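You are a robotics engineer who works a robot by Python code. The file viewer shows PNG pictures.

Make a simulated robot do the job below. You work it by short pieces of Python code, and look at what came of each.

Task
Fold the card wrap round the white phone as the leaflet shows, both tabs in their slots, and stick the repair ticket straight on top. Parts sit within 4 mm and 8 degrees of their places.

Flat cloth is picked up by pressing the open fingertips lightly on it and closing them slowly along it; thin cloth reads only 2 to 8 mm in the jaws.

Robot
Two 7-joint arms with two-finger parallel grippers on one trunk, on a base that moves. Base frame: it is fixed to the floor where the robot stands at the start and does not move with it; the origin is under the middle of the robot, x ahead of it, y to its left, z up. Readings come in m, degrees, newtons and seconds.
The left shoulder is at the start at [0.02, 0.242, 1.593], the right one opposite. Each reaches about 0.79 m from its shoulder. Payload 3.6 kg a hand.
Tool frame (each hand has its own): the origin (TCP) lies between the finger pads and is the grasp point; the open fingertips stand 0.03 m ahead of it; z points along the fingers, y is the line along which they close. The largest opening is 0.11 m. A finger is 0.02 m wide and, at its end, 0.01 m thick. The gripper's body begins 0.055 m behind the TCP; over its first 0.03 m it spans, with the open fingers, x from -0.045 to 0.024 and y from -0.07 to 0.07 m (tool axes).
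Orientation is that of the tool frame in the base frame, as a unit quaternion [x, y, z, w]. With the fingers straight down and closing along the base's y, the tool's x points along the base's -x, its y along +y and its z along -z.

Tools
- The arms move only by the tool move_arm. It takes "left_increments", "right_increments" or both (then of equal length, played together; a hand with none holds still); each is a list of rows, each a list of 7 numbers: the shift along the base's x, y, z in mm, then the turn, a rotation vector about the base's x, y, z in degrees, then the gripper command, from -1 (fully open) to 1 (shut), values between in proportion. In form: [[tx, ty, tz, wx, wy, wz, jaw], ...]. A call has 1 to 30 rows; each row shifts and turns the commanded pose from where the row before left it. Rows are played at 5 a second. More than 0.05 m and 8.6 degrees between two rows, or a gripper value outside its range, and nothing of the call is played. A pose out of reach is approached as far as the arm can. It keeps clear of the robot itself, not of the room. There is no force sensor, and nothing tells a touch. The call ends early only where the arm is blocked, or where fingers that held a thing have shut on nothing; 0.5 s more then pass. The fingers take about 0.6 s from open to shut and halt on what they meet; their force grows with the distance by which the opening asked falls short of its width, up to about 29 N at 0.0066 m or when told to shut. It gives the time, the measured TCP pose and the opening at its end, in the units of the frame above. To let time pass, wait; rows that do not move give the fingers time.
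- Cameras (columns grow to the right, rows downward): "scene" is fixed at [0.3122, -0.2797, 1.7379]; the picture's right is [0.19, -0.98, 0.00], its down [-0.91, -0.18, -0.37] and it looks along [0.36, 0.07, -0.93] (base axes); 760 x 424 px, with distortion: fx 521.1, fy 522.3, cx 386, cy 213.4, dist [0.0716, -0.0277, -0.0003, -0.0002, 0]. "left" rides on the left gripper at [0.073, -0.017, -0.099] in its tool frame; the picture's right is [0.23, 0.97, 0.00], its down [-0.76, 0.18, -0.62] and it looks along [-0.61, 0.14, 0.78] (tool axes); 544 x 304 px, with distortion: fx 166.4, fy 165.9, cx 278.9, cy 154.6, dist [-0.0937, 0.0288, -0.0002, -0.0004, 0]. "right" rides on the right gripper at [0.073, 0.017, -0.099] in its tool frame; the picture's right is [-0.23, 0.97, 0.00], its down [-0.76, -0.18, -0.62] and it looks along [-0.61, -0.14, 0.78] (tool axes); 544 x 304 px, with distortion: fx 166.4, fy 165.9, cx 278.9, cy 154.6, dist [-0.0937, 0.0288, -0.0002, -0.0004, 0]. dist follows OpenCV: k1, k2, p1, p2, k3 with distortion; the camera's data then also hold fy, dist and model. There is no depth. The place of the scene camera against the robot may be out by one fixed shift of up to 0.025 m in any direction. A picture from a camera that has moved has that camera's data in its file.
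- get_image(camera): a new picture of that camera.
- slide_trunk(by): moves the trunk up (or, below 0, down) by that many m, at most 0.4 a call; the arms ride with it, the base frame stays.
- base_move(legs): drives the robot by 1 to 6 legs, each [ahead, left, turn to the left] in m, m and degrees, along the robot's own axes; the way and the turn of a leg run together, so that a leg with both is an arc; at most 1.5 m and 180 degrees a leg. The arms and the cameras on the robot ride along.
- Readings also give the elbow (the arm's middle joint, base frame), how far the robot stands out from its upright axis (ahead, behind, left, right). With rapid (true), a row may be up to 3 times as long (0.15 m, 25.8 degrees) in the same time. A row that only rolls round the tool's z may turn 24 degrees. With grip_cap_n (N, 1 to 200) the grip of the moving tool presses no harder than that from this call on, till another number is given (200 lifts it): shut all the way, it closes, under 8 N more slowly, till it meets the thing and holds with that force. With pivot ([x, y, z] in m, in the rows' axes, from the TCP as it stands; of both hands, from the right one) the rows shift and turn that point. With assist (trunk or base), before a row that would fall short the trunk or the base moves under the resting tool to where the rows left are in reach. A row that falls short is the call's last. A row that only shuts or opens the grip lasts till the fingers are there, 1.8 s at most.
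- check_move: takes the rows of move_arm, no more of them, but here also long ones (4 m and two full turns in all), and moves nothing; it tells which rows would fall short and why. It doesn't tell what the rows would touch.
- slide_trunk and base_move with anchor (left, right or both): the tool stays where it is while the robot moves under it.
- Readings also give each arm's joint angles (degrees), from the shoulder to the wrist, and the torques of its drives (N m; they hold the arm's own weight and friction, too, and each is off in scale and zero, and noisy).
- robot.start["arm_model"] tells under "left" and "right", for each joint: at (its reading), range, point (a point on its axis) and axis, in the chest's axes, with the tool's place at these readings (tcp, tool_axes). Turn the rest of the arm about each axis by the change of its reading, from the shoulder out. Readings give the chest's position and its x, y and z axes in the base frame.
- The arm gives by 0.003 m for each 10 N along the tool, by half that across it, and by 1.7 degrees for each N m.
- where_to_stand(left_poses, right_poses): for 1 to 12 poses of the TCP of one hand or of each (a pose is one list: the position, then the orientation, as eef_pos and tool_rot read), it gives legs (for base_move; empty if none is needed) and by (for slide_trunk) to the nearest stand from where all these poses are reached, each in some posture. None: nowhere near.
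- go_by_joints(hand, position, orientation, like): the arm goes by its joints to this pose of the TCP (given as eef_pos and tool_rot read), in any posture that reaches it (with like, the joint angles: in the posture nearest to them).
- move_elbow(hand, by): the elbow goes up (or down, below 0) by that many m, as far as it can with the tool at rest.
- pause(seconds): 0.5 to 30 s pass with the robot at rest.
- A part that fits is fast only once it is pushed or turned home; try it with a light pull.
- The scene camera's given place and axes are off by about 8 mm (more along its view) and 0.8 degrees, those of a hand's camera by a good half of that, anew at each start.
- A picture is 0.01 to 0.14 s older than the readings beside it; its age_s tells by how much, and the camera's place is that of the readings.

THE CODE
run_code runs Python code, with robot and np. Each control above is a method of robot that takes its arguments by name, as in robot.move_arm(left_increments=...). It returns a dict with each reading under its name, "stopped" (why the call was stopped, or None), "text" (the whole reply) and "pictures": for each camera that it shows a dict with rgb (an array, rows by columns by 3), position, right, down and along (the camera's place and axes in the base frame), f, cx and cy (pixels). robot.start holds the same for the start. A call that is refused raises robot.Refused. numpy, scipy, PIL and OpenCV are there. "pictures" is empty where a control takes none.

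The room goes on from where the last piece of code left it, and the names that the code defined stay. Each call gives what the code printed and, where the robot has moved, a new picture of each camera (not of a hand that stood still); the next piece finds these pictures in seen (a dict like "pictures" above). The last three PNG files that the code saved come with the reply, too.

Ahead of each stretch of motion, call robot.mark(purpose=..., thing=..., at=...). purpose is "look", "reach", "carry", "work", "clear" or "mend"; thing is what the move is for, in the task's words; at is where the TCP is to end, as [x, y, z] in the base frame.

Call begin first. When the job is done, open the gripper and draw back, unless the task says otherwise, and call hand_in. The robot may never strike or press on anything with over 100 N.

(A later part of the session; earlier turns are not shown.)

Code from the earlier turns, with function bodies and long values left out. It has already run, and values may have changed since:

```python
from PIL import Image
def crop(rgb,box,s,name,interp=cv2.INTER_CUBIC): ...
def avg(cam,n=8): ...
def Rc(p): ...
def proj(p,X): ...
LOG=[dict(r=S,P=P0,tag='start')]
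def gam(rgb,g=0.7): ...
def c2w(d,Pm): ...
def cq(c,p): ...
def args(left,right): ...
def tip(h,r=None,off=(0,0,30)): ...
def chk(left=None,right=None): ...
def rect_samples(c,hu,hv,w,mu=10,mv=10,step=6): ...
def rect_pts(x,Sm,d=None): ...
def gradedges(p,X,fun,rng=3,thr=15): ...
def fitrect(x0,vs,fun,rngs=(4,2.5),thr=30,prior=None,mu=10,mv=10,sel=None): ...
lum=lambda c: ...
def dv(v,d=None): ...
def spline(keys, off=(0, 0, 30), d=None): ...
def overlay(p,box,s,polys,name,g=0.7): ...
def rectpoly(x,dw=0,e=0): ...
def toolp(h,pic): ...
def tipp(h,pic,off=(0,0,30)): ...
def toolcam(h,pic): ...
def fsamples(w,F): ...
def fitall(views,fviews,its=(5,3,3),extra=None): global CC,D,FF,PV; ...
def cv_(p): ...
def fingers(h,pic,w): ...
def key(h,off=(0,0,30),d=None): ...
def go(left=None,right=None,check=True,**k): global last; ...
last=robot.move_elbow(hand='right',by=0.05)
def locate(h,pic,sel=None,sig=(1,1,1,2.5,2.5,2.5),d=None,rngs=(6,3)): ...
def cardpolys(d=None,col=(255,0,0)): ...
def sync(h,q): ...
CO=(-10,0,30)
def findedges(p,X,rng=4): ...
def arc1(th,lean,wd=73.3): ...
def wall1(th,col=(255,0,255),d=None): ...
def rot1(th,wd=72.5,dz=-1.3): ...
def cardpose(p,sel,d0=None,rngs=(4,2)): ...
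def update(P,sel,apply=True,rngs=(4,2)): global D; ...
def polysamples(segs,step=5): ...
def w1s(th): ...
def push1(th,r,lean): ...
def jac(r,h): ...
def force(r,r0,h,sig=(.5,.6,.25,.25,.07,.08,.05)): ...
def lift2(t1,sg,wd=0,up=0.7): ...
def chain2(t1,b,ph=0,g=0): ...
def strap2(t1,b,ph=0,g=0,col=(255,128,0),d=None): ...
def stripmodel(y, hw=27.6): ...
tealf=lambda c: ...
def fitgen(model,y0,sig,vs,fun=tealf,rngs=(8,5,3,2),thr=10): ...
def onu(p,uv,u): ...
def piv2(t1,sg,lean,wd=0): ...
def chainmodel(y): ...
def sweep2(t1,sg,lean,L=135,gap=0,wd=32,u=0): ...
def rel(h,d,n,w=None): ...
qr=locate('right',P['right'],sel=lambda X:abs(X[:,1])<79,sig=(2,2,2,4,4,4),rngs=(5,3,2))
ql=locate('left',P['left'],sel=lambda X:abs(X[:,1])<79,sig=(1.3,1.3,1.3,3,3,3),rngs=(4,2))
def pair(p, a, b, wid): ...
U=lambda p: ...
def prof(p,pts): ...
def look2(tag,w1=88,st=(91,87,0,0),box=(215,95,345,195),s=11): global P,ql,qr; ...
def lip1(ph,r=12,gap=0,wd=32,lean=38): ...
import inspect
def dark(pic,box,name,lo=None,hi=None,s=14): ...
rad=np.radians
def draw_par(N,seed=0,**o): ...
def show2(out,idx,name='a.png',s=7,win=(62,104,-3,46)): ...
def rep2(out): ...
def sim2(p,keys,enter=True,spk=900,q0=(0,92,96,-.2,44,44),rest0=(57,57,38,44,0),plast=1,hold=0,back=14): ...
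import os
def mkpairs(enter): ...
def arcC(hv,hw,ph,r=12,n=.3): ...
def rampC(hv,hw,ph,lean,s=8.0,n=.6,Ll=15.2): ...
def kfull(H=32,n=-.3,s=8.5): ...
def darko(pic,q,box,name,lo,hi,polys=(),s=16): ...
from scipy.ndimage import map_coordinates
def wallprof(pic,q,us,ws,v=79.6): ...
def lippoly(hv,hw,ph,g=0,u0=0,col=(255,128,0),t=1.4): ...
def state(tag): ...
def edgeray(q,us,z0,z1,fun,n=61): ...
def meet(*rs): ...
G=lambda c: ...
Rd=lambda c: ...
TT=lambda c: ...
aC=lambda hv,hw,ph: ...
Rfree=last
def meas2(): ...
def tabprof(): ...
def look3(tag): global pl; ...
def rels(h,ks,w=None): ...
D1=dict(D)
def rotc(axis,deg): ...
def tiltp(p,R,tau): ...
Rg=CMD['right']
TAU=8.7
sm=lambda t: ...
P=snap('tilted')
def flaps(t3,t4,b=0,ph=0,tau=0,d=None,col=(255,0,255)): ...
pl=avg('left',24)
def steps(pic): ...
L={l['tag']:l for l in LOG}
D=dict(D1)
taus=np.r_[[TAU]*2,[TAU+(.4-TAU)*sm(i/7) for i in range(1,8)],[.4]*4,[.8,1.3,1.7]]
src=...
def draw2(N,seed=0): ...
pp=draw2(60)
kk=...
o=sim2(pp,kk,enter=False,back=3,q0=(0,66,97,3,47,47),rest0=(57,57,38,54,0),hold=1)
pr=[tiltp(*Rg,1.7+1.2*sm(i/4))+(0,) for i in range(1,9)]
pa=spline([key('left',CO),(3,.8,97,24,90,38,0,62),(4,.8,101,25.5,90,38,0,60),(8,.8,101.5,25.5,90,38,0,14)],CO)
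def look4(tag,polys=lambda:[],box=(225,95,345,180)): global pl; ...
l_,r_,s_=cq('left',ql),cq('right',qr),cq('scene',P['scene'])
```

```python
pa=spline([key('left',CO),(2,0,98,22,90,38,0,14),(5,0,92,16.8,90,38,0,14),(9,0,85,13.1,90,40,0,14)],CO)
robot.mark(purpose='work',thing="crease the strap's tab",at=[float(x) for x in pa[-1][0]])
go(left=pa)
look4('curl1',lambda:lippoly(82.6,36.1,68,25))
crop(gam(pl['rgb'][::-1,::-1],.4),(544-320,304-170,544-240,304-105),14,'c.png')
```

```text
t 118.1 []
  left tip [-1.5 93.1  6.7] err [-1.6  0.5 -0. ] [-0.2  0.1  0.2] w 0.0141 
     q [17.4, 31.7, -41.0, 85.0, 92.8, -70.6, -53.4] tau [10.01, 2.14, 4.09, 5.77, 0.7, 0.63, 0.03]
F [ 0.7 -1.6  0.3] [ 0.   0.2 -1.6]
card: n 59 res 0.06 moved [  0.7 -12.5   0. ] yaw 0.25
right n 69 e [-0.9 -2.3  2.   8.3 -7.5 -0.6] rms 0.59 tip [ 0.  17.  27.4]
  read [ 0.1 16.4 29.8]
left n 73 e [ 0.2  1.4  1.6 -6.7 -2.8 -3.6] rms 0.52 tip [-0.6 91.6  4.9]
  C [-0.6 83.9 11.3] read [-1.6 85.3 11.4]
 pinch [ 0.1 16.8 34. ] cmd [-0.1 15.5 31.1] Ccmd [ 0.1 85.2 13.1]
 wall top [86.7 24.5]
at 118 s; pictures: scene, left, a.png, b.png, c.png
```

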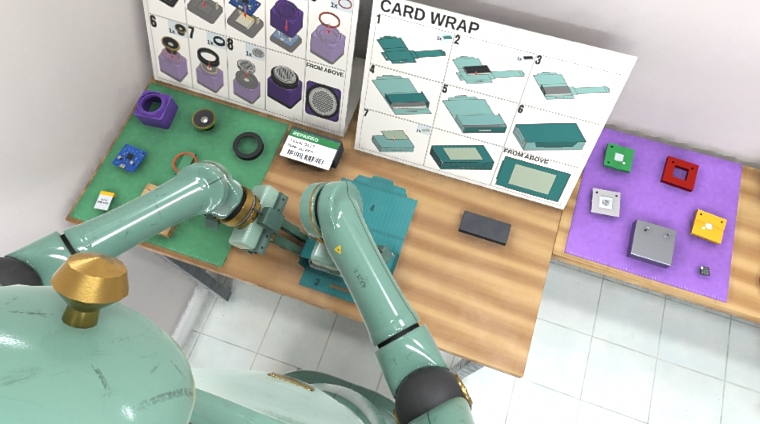

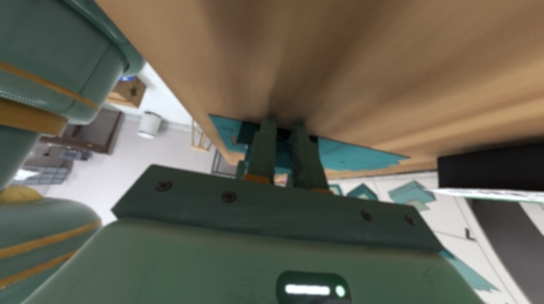

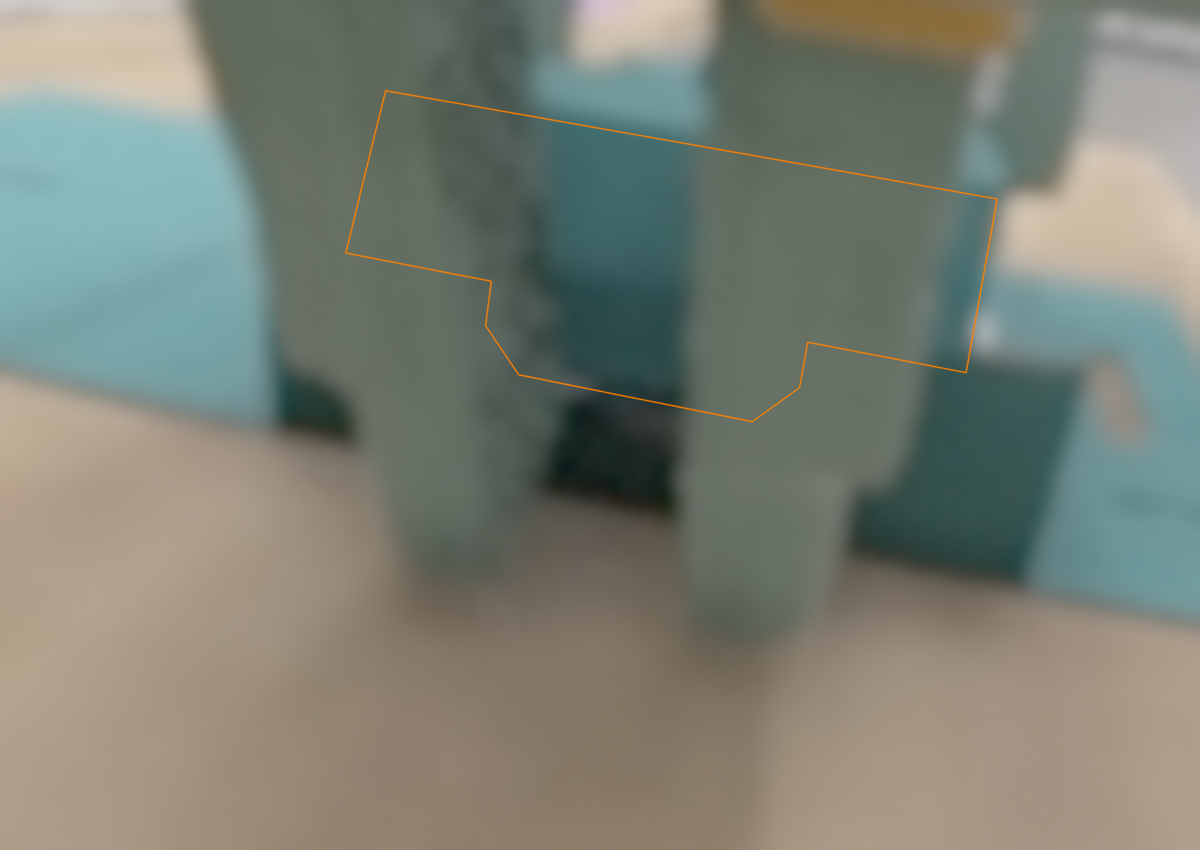

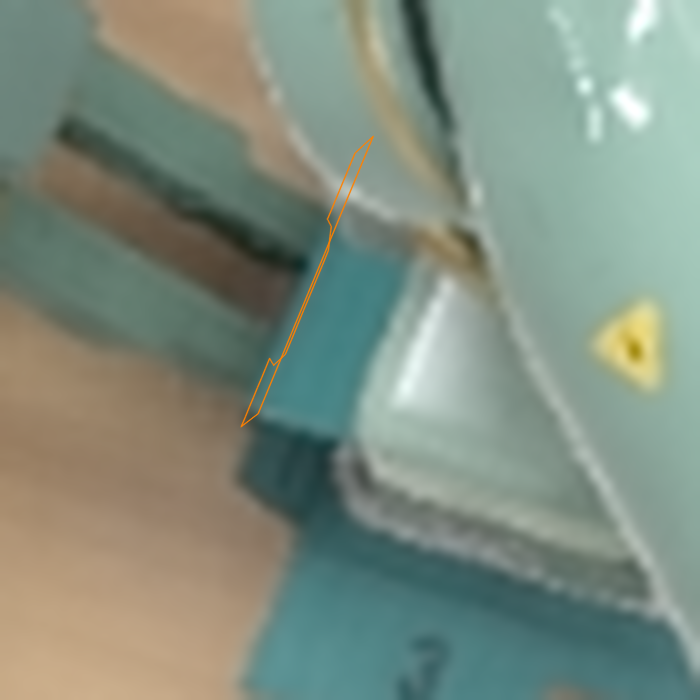

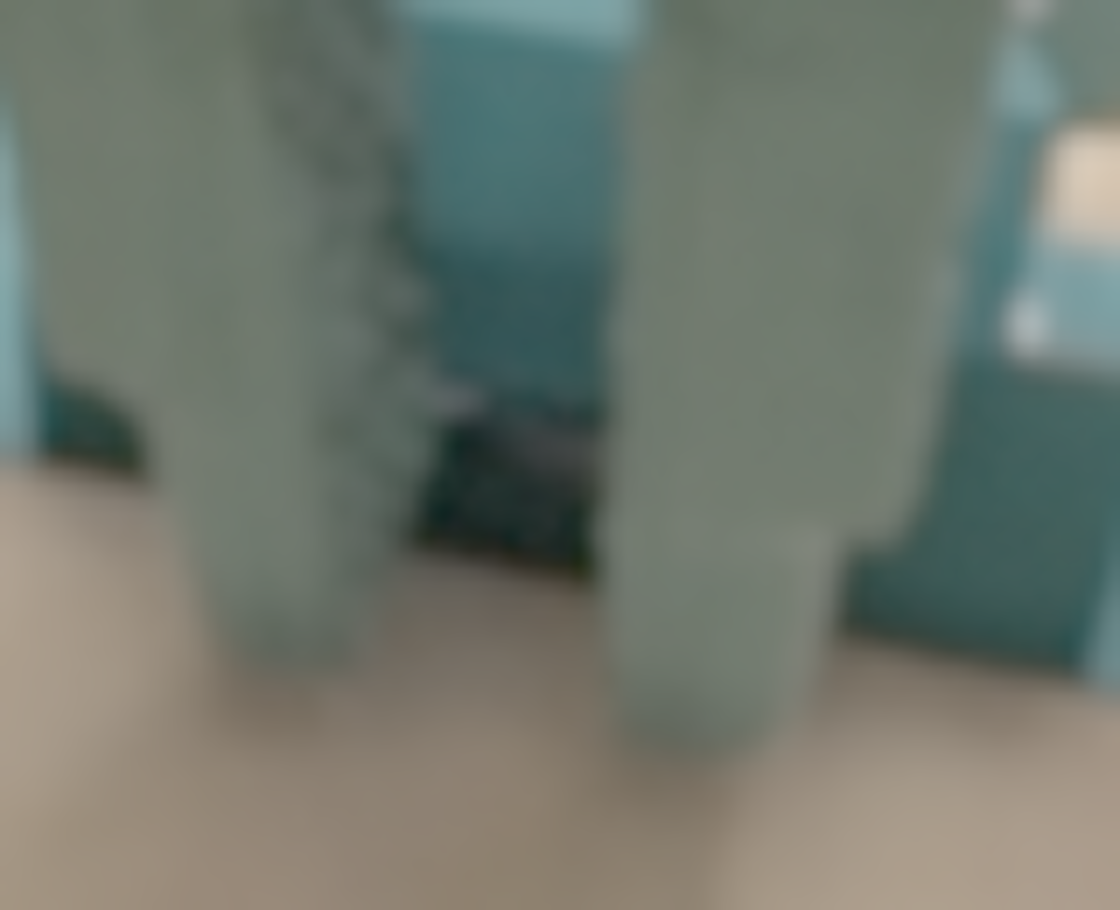

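```python
PN=(0,0,23.4)
def rsp(ks):
    k=key('right',PN); return spline([k]+[(n,k[1],k[2]+a,k[3]+b,k[4],k[5]+c,0,0) for n,a,b,c in ks],PN)
pr=rsp([(5,-1,-4.6,-1.6),(8,-1.5,-7.6,-2.8)])
pa=spline([key('left',CO),(5,0.3,85.8,14,90,43.5,0,14),(8,0.3,87,15.6,90,45,0,14)],CO)
robot.mark(purpose='work',thing="crease the strap's tab",at=[float(x) for x in pa[-1][0]])
go(left=pa,right=pr)
look4('curl2',lambda:lippoly(81,26.5,15,110))
crop(gam(pl['rgb'][::-1,::-1],.4),(544-320,304-170,544-240,304-105),14,'c.png')
```

```text
t 120.0 []
  left tip [-0.8 96.4  9.7] err [-1.3  2.3  1.3] [ 0.2 -0.3  0.1] w 0.014 
     q [16.1, 31.6, -38.6, 82.7, 98.7, -69.9, -60.2] tau [9.88, 1.92, 3.86, 7.11, 1.34, 0.73, 0.01]
  right tip [ 0.5 14.  22.3] err [0.6 0.6 5.3] [-0.6  0.3  0.2] w 0.0548 
     q [27.0, -10.0, -48.2, 70.4, 150.1, 117.9, 98.7] tau [7.98, -7.63, 0.4, 3.92, 0.58, 0.15, -0.08]
F [-0.6 -2.9  3.4] [-0.8  3.9 -7.9]
card: n 62 res 0.05 moved [  0.9 -12.9   0. ] yaw 0.18
right n 71 e [-2.  -1.5  0.7  1.4 -6.8 -0.8] rms 0.51 tip [ 0.1 14.  21.9]
  read [-0.7 14.8 23.3]
left n 71 e [ 0.7 -0.4  1.3 -1.1 -0.1  0.7] rms 0.36 tip [-0.6 94.4  7.6]
  C [-0.6 87.3 14.6] read [-1.4 88.4 15.5]
 pinch [ 0.2 14.3 28.5] cmd [-0.2 14.4 23.5] Ccmd [ 0.  87.4 15.6]
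 wall top [91.5 20.5]
at 120 s; pictures: scene, right, left, a.png, b.png, c.png
```

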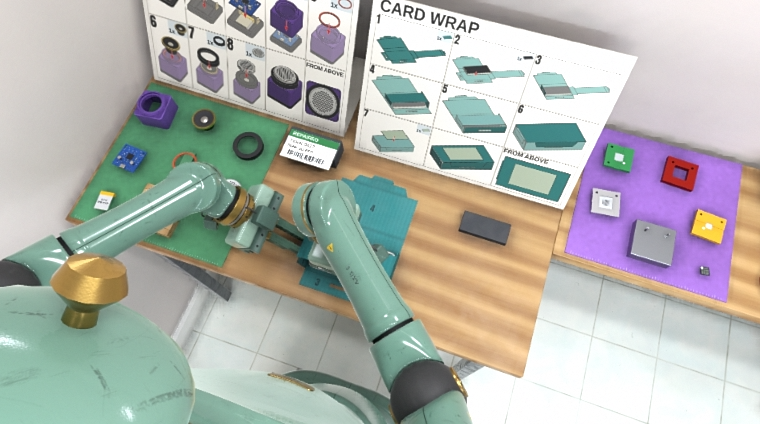

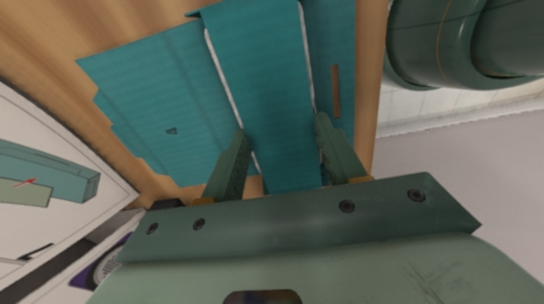

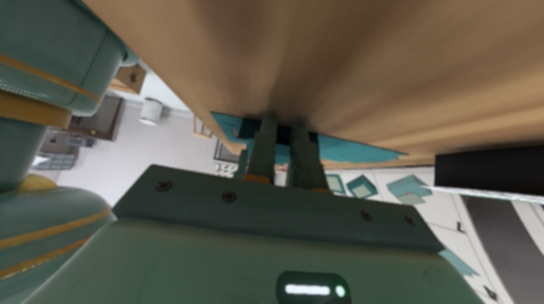

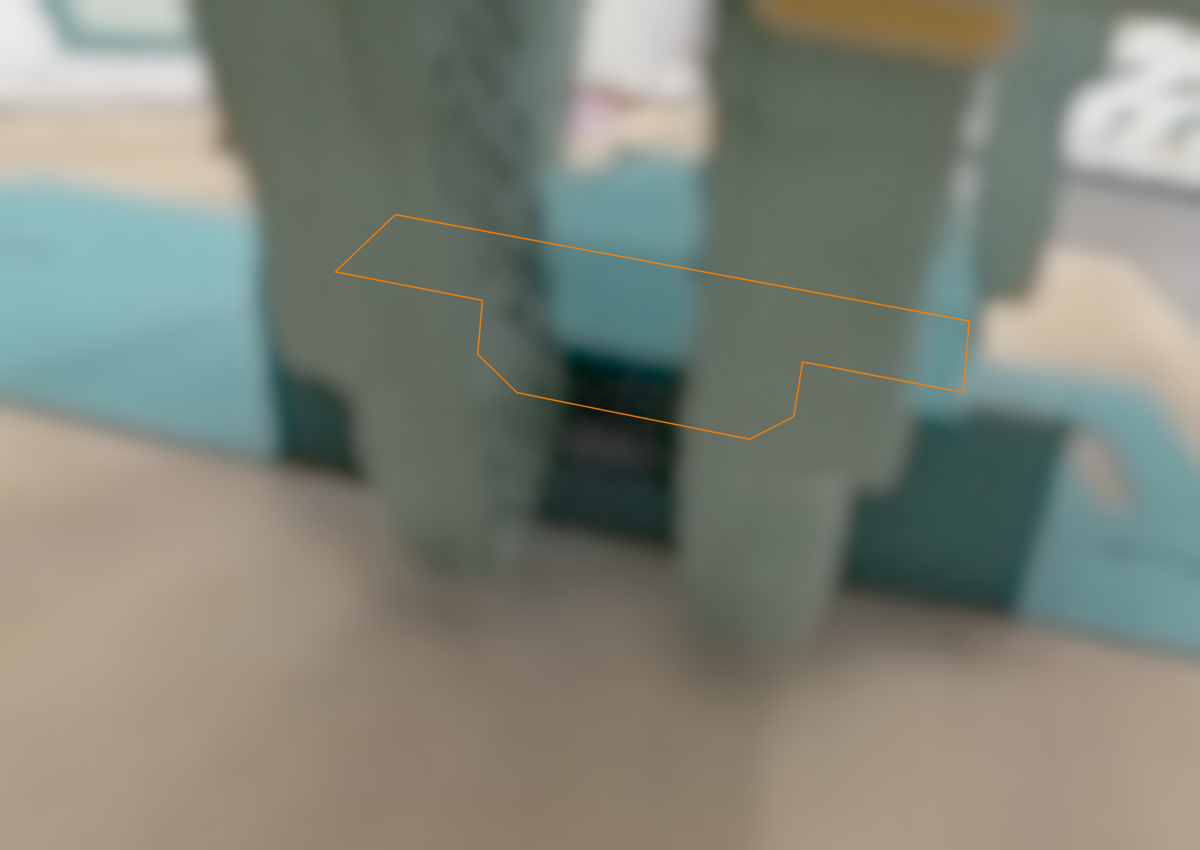

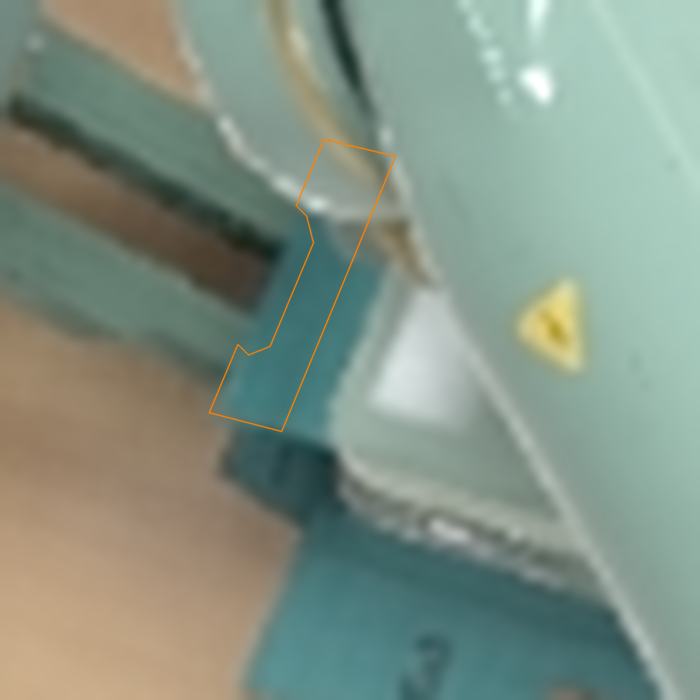

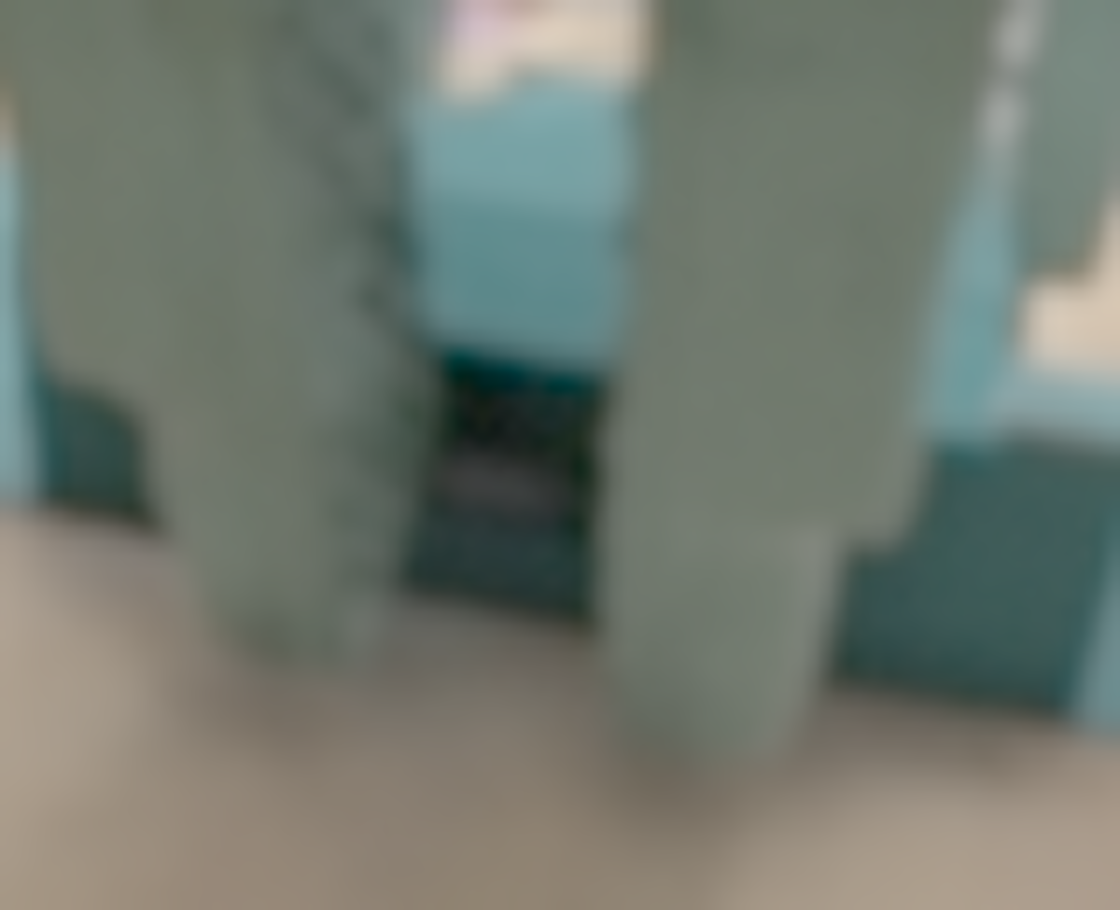

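```python
pr=rsp([(5,-.5,-4.3,-2.2)])
pa=spline([key('left',CO),(5,0.3,89,17.2,90,45,0,14)],CO)
robot.mark(purpose='work',thing="crease the strap's tab",at=[float(x) for x in pa[-1][0]])
go(left=pa,right=pr)
look4('curl3',lambda:lippoly(80,20,-8,140))
crop(gam(pl['rgb'][::-1,::-1],.4),(544-320,304-170,544-240,304-105),12,'c.png')
```

```text
t 121.7 []
  left tip [ 0.5 96.  11. ] err [-0.1 -0.   0.9] [-0.1 -0.3  0.5] w 0.0139 
     q [16.1, 31.9, -38.5, 83.1, 98.9, -69.9, -60.0] tau [8.62, 2.71, 3.29, 5.79, 0.74, 0.42, 0.04]
  right tip [-0.  15.2 17.4] err [0.2 2.1 4.8] [-0.6  0.1  0.3] w 0.0548 
     q [28.6, -10.4, -50.6, 67.7, 150.8, 117.6, 100.5] tau [9.46, -6.53, 1.63, 4.18, 0.13, -0.16, -0.01]
F [-0.6 -2.1 -0.3] [ 1.   2.2 -6.4]
card: n 62 res 0.06 moved [  0.7 -13.    0. ] yaw 0.22
right n 71 e [-2.4 -1.4  1.8  0.2 -6.9 -0.7] rms 0.52 tip [ 0.2 13.7 17.1]
  read [-1.1 14.1 19.4]
left n 71 e [ 1.2  0.2  1.9 -0.2 -0.9 -0.8] rms 0.42 tip [ 0.1 94.5  9.4]
  C [ 0.1 87.4 16.5] read [-1.6 89.  16.8]
 pinch [ 0.3 14.2 23.7] cmd [-0.1 13.9 19.2] Ccmd [ 0.5 89.1 17.2]
 wall top [93.5 12.1]
at 122 s; pictures: scene, right, a.png, b.png, c.png
```

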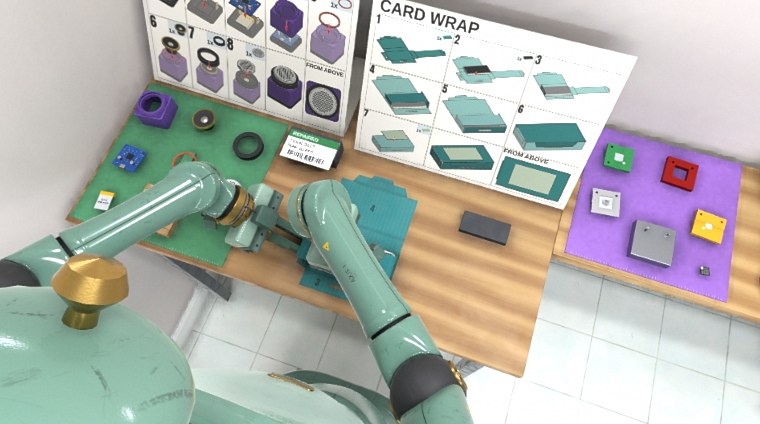

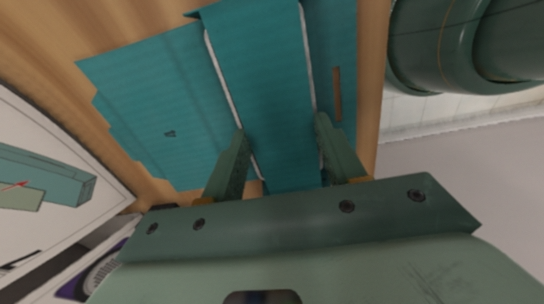

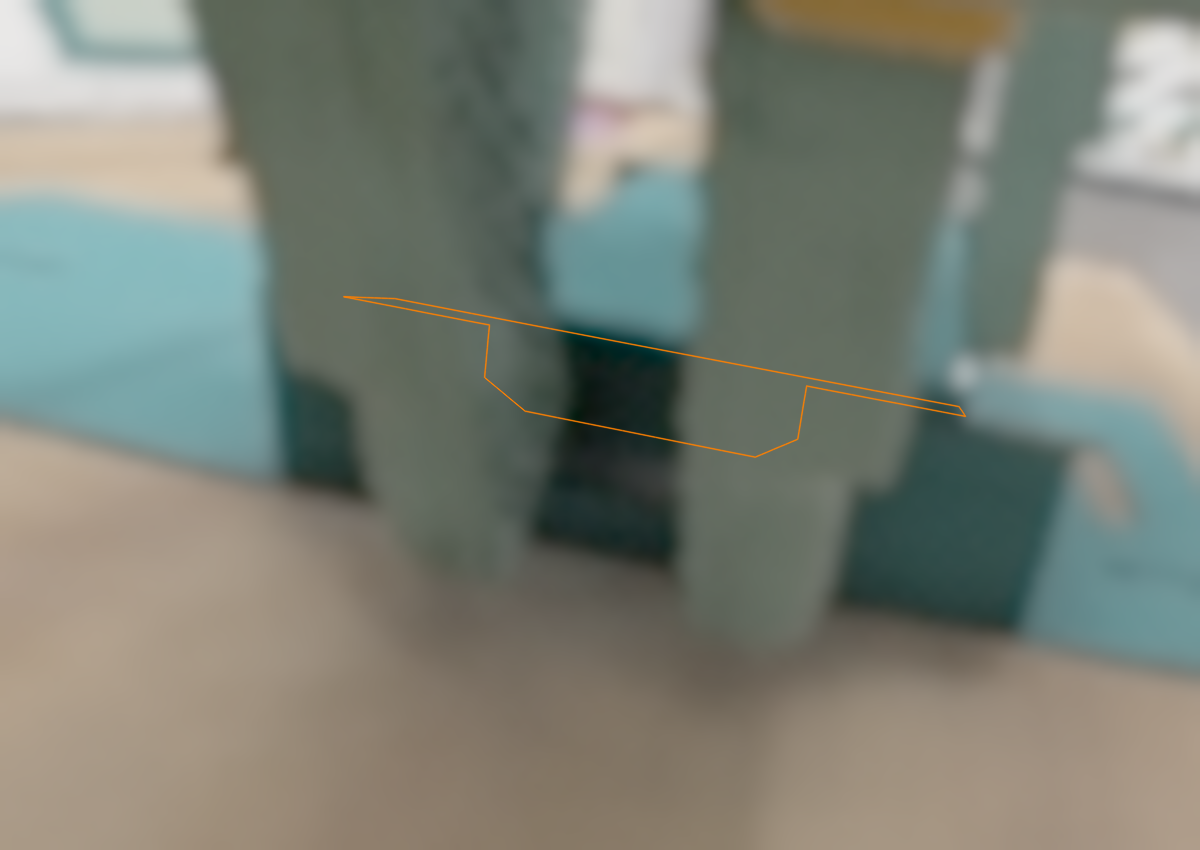

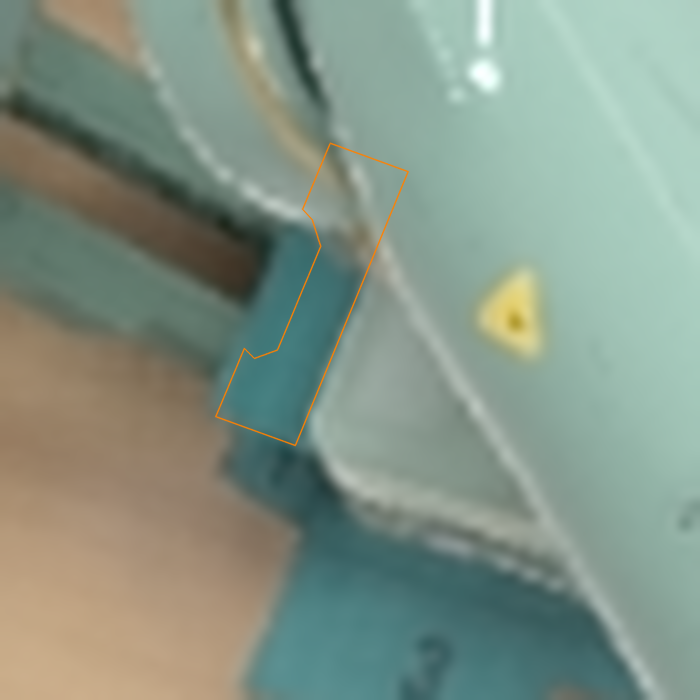

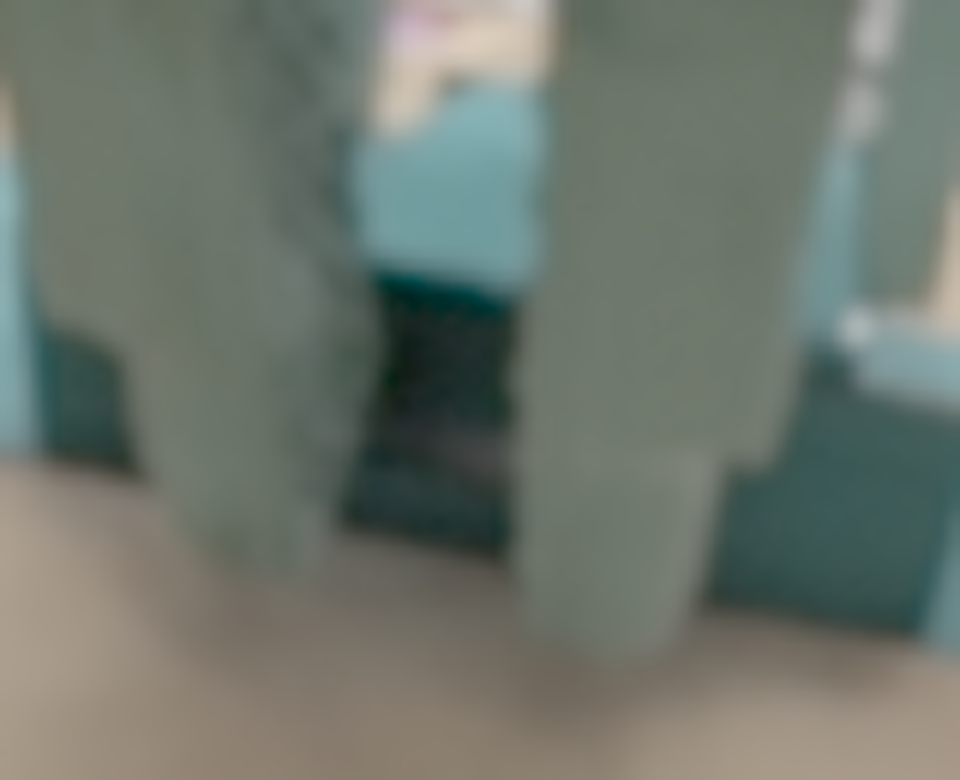

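```python
pr=rsp([(4,0,10.5,4.5),(8,0,10.5,4.5),(13,0,4.0,2.2)])
pa=spline([key('left',CO),(2,.3,92,17.3,90,44,0,16),(6,.3,91,18.5,90,42,0,62),(10,.3,77.5,21.5,90,38,0,62),(13,.3,77,21.5,90,38,0,62)],CO)
robot.mark(purpose='work',thing="wall 1 and strap of the card wrap",at=[float(x) for x in pa[-1][0]])
go(left=pa,right=pr)
look4('hook',lambda:[])
meas2()
crop(gam(pl['rgb'][::-1,::-1],.35),(544-330,304-170,544-230,304-100),12,'c.png')
```

```text
t 124.8 []
  left tip [-1.1 87.2 16. ] err [-1.6  2.4  0.6] [-0.1 -0.2  0.4] w 0.0624 
     q [18.3, 32.0, -42.6, 88.4, 89.1, -71.2, -47.6] tau [8.9, 1.45, 3.31, 5.81, 0.76, 0.65, 0.06]
  right tip [-1.9 15.4 20.9] err [-1.7  1.6  4.3] [0.  0.1 0.3] w 0.0548 
     q [26.9, -9.7, -48.3, 70.5, 151.2, 116.7, 99.4] tau [7.92, -5.31, 0.83, 4.19, 0.02, 0.02, -0.07]
F [ 0.4 -3.5 -1.5] [ 0.2  1.2 -6.9]
card: n 62 res 0.05 moved [  0.6 -13.4   0. ] yaw 0.22
right n 68 e [-0.7 -1.3  0.8  1.3 -7.5 -0.5] rms 0.5 tip [ 0.1 15.9 20.6]
  read [ 0.6 16.2 21.9]
left n 46 e [ 1.3 -1.1  0.4 -1.1 -0.9 -1.3] rms 0.4 tip [ 0.1 85.2 14.6]
  C [ 0.1 77.3 20.7] read [-1.1 77.2 22.3]
 pinch [ 0.1 16.1 27.2] cmd [ 0.  14.4 23.2] Ccmd [ 0.4 77.4 21.5]
 wall top [80.1 21.3]
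 hinge outer [90.2 25.4] wall top [76.6 24.7]
at 125 s; pictures: scene, right, left, a.png, b.png, c.png
```

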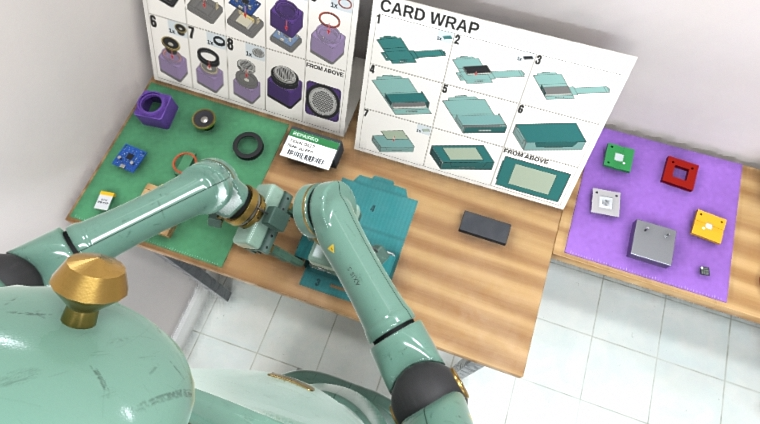

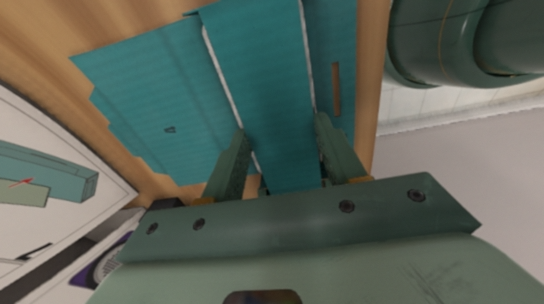

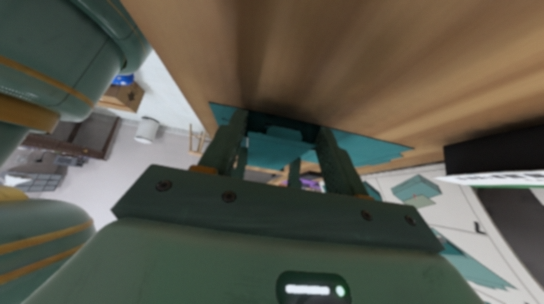

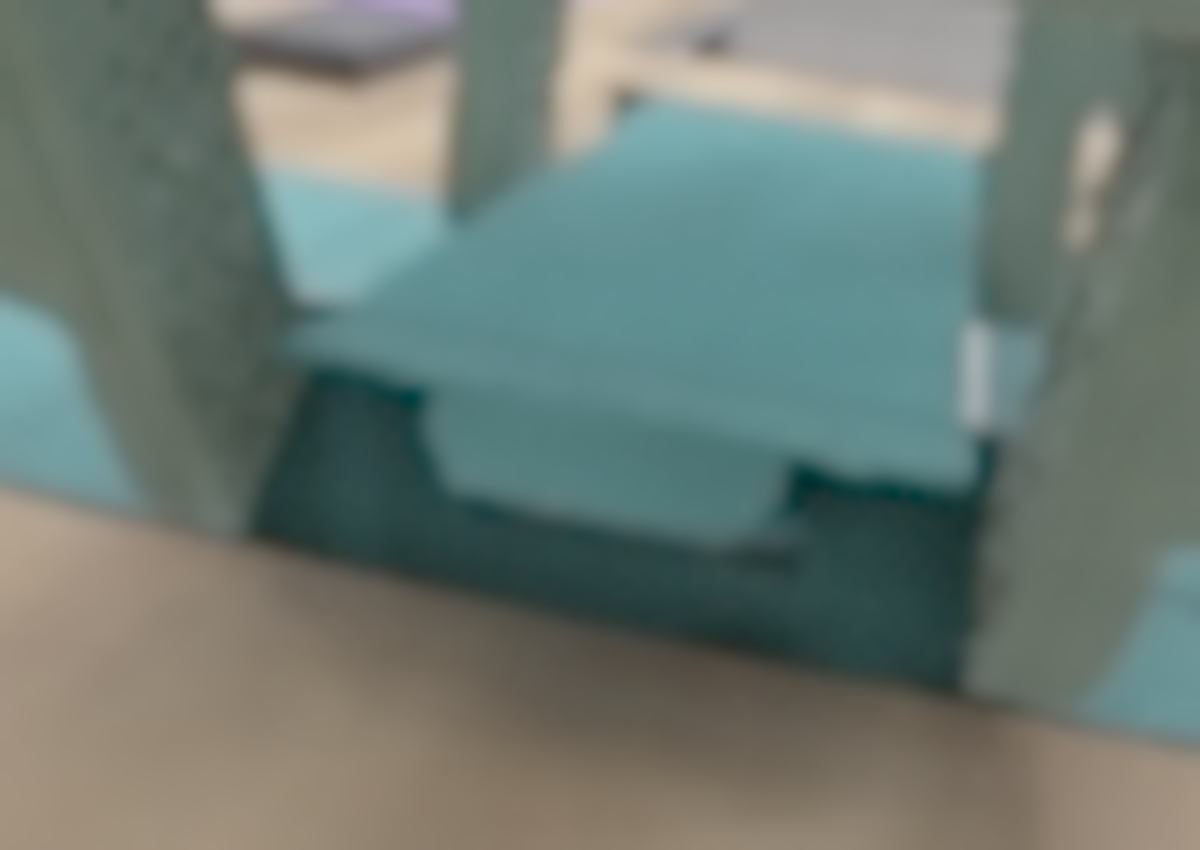

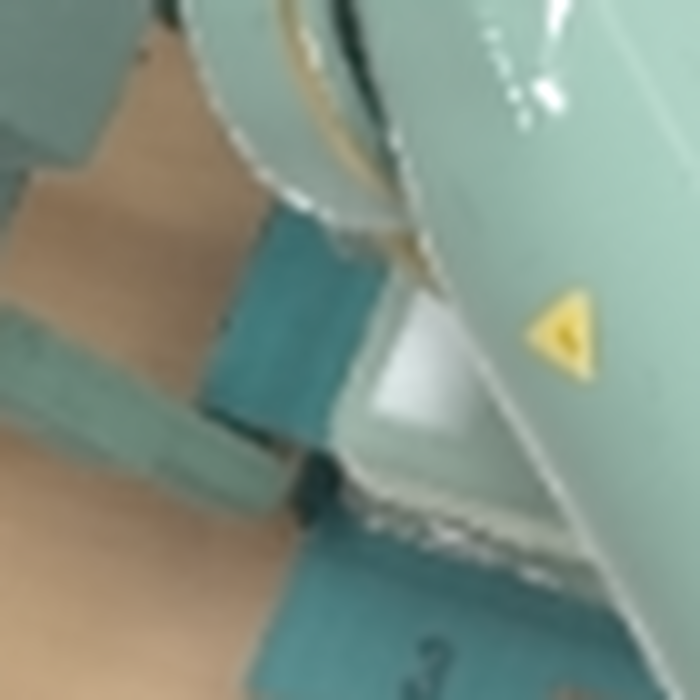

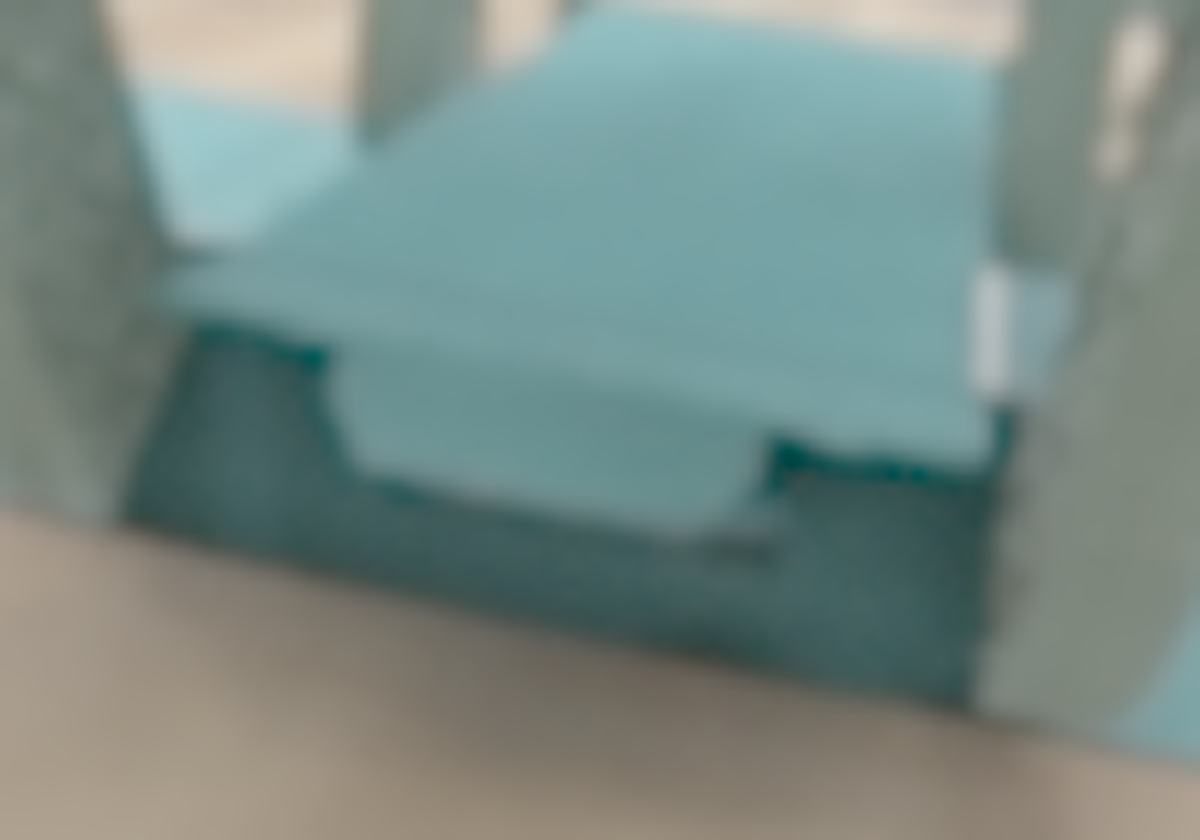

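```python
l_,r_,s_=cq('left',ql),cq('right',qr),cq('scene',P['scene'])
a=edgeray(l_,np.arange(-25,-18),97+19j,97+29j,G); b=edgeray(s_,np.arange(-26,-18),91+24j,105+24j,TT); print('lip end',meet(a,b),a)
a=edgeray(l_,np.arange(-6,8),100+12j,100+22j,G); b=edgeray(s_,np.arange(-8,8),94+19j,108+19j,TT); print('tip',meet(a,b),a)
def bright(q,zs,us=np.arange(-6,8)):
    X=c2w(D,np.array([[[u,z.real,z.imag] for u in us] for z in zs])); uv=proj(q,X); return map_coordinates(q['rgb'][...,1].astype(float),[uv[...,1],uv[...,0]]).mean(1).round(0)
print(bright(l_,[70+27j,90+25.5j,99+21j]))
overlay(l_,(230,100,330,170),12,lippoly(82.3,25.4,9,52),'a.png',.4); Image.fromarray(np.array(Image.open('a.png'))[::-1,::-1]).save('a.png')
overlay(s_,(275,215,345,285),10,lippoly(82.3,25.4,9,52),'b.png',.7)
L={l['tag']:l for l in LOG}
for t in('strap pull','lip test','curl0','curl1','hook'):
    g=L[t]['P']['left']['rgb'][118:175,281:286,1].mean(1); print(t,g.round(0).astype(int))
```

```text
lip end (array([98.9, 27.6]), array([-0., -0.])) (np.complex128(218.5700410943321+71.79788657554343j), np.complex128(97.00000000000003+26.924052791854564j))
tip (array([101.6,  20.4]), array([-0.,  0.])) (np.complex128(218.5700410943321+71.79788657554343j), np.complex128(99.99999999999997+19.695810037862405j))
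[71. 58. 52.]
strap pull [53 48 43 38 34 31 28 26 24 22 21 21 22 32 46 54 55 55 55 55 55 54 53 54 55 55 55 55 56 56 56 56 56 56 56 57 60 65 70 73 74 74 74 74 75 75 75 76 76 76 77 77 77 77 76 75 77]
lip test [  7   6   6   7   8  18  36  51  58  58  57  56  56  55  55  55  54  53  54  54  54  54  54  54  54  55  56  55  54  53  53  56  62  69  73  74  76  77  77  78  78  77  76  77  80  83  86  91  99
 104 103  96  98 114 132 142 137]
curl0 [ 29  26  24  22  19  13   9   8   9   9   8   8   9   9   8  13  25  38  46  49  50  50  51  52  52  52  53  54  54  53  54  55  56  57  58  59  59  62  68  74  78  79  78  78  78  78  79  82  86
  92  96  98 102 112 123 130 124]
curl1 [ 39  37  35  34  32  30  28  25  23  21  15   7   3   3   4   4   4   4   4   5   6   8  10  12  15  16  17  17  17  17  17  18  19  21  24  28  30  32  33  34  34  35  36  36  36  37  37  37  39
  48  65  79  84  83  84  94 112]
hook [ 10  11  12  13  14  15  14  14  19  31  44  52  53  53  52  51  50  50  50  51  55  60  63  65  65  65  66  68  71  72  72  72  72  72  71  72  73  74  75  76  77  79  83  86  90  95 100 106 110
 107  98  87  90 111 132 143 141]
at 125 s; pictures: a.png, b.png
```

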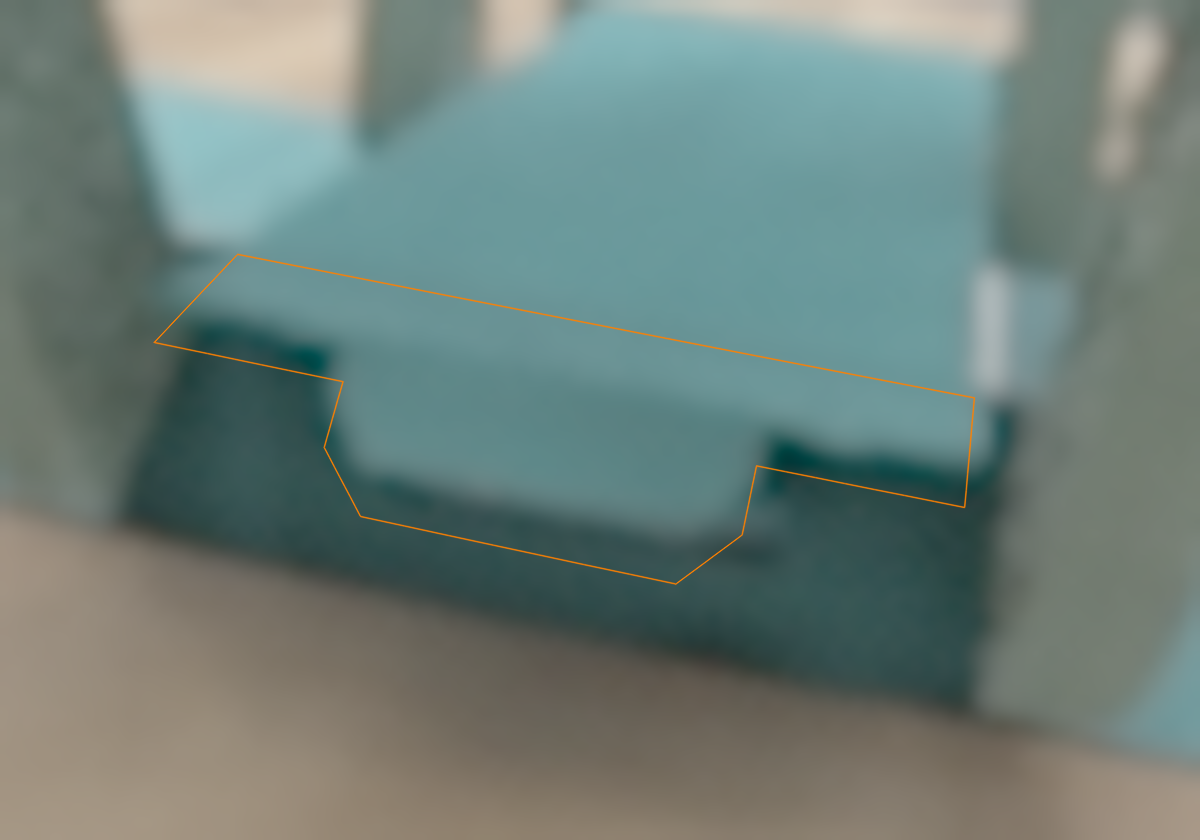

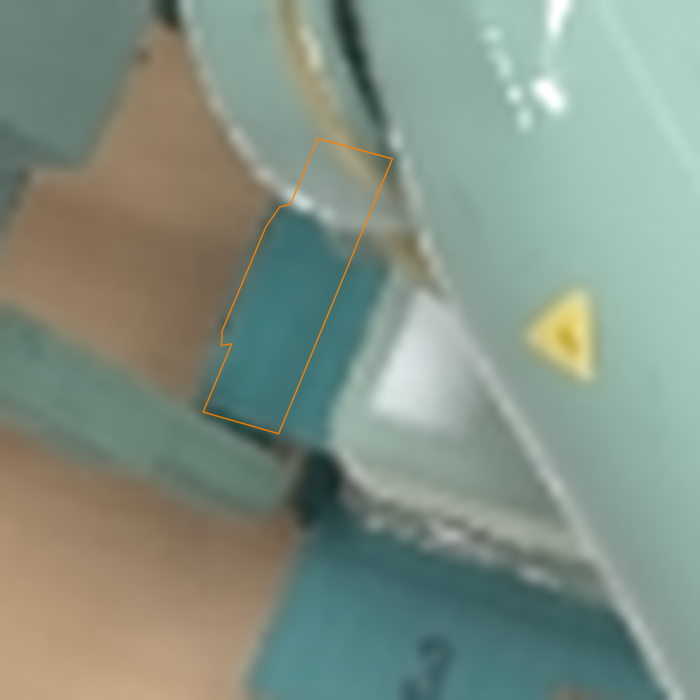

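```python
def lipC(hv,hw,ph,r=12.3,gap=0,lean=38):
    n=0.7+gap+max(0,(15.2-r)*np.tan(rad(lean-ph))); return arcC(hv,hw,ph,r,n)
pa=spline([key('left',CO),(3,.6,90,31,90,38,0,62),(6,.6,*lipC(82.5,25.8,-2,gap=3.5),90,38,0,40),(8,.6,*lipC(82.5,25.8,18),90,38,0,40),(10,.6,*lipC(82.4,25.8,42),90,38,0,40),(12,.6,*lipC(82,26,62),90,38,0,40),(16,.6,*lipC(81.3,31.8,76),90,38,0,40)],CO)
pr=rsp([(10,-.1,0,0),(12,-.3,1,.3),(16,-1,5.8,2.2)])
robot.mark(purpose='work',thing="strap's tab into its slot",at=[float(x) for x in pa[-1][0]])
go(left=pa,right=pr)
def look5(tag):
    look4(tag); l_,r_,s_=cq('left',ql),cq('right',qr),cq('scene',P['scene'])
    hz=25.4+(tipp('right',qr,PN)[2]-27.1)*1.72+1
    print('hinge outer',meet(edgeray(l_,np.arange(0,8),82+1j*(hz-5),82+1j*(hz+5),G),edgeray(r_,np.arange(-15,15),77+1j*(hz-4),87+1j*(hz+4),TT))[0],'wall top',meet(edgeray(r_,np.arange(32,36),76+20j,88+30j,TT),edgeray(s_,np.arange(-35,-30),74+25j,92+25j,TT))[0])
    crop(gam(pl['rgb'][::-1,::-1],.35),(544-330,304-170,544-230,304-100),12,'a.png'); os.remove('b.png')
look5('swing1')
```

```text
t 128.7 []
  left tip [ 0.4 94.3 16.3] err [-0.2  1.5  2.4] [-0.2 -0.1 -0.1] w 0.055 
     q [18.6, 32.9, -42.5, 88.0, 90.9, -71.6, -48.8] tau [9.64, 1.97, 3.77, 4.35, 0.12, 0.9, 0.17]
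  right tip [ 0.4 13.5 23.9] err [0.4 0.7 1.5] [-1.1  0.1 -0.1] w 0.0548 
     q [26.0, -8.7, -47.5, 72.7, 151.4, 116.9, 99.1] tau [11.22, -11.07, 0.9, 7.27, 0.94, 0.24, -0.26]
F [ 4.2 -3.9 -5.8] [-1.5  5.6  3. ]
card: n 62 res 0.18 moved [  1.3 -20.3   0. ] yaw 0.07
right n 56 e [ -3.1  -3.8   5.1  10.9 -10.3   8.3] rms 1.81 tip [ 1.1 21.1 19.2]
  read [-1.  20.  24.7]
left n 34 e [ 1.4  0.3  5.  -5.1 -3.3  2.9] rms 1.48 tip [ 0.8 97.  13.8]
  C [ 0.8 89.1 19.9] read [-1.6 93.3 21.8]
 pinch [ 1.1 21.1 25.8] cmd [-0.7 20.3 29. ] Ccmd [-0.3 91.8 20. ]
 wall top [94.8 17.1]
hinge outer [92.4 23.1] wall top [91.7 24.4]
at 129 s; pictures: scene, right, left, a.png
```

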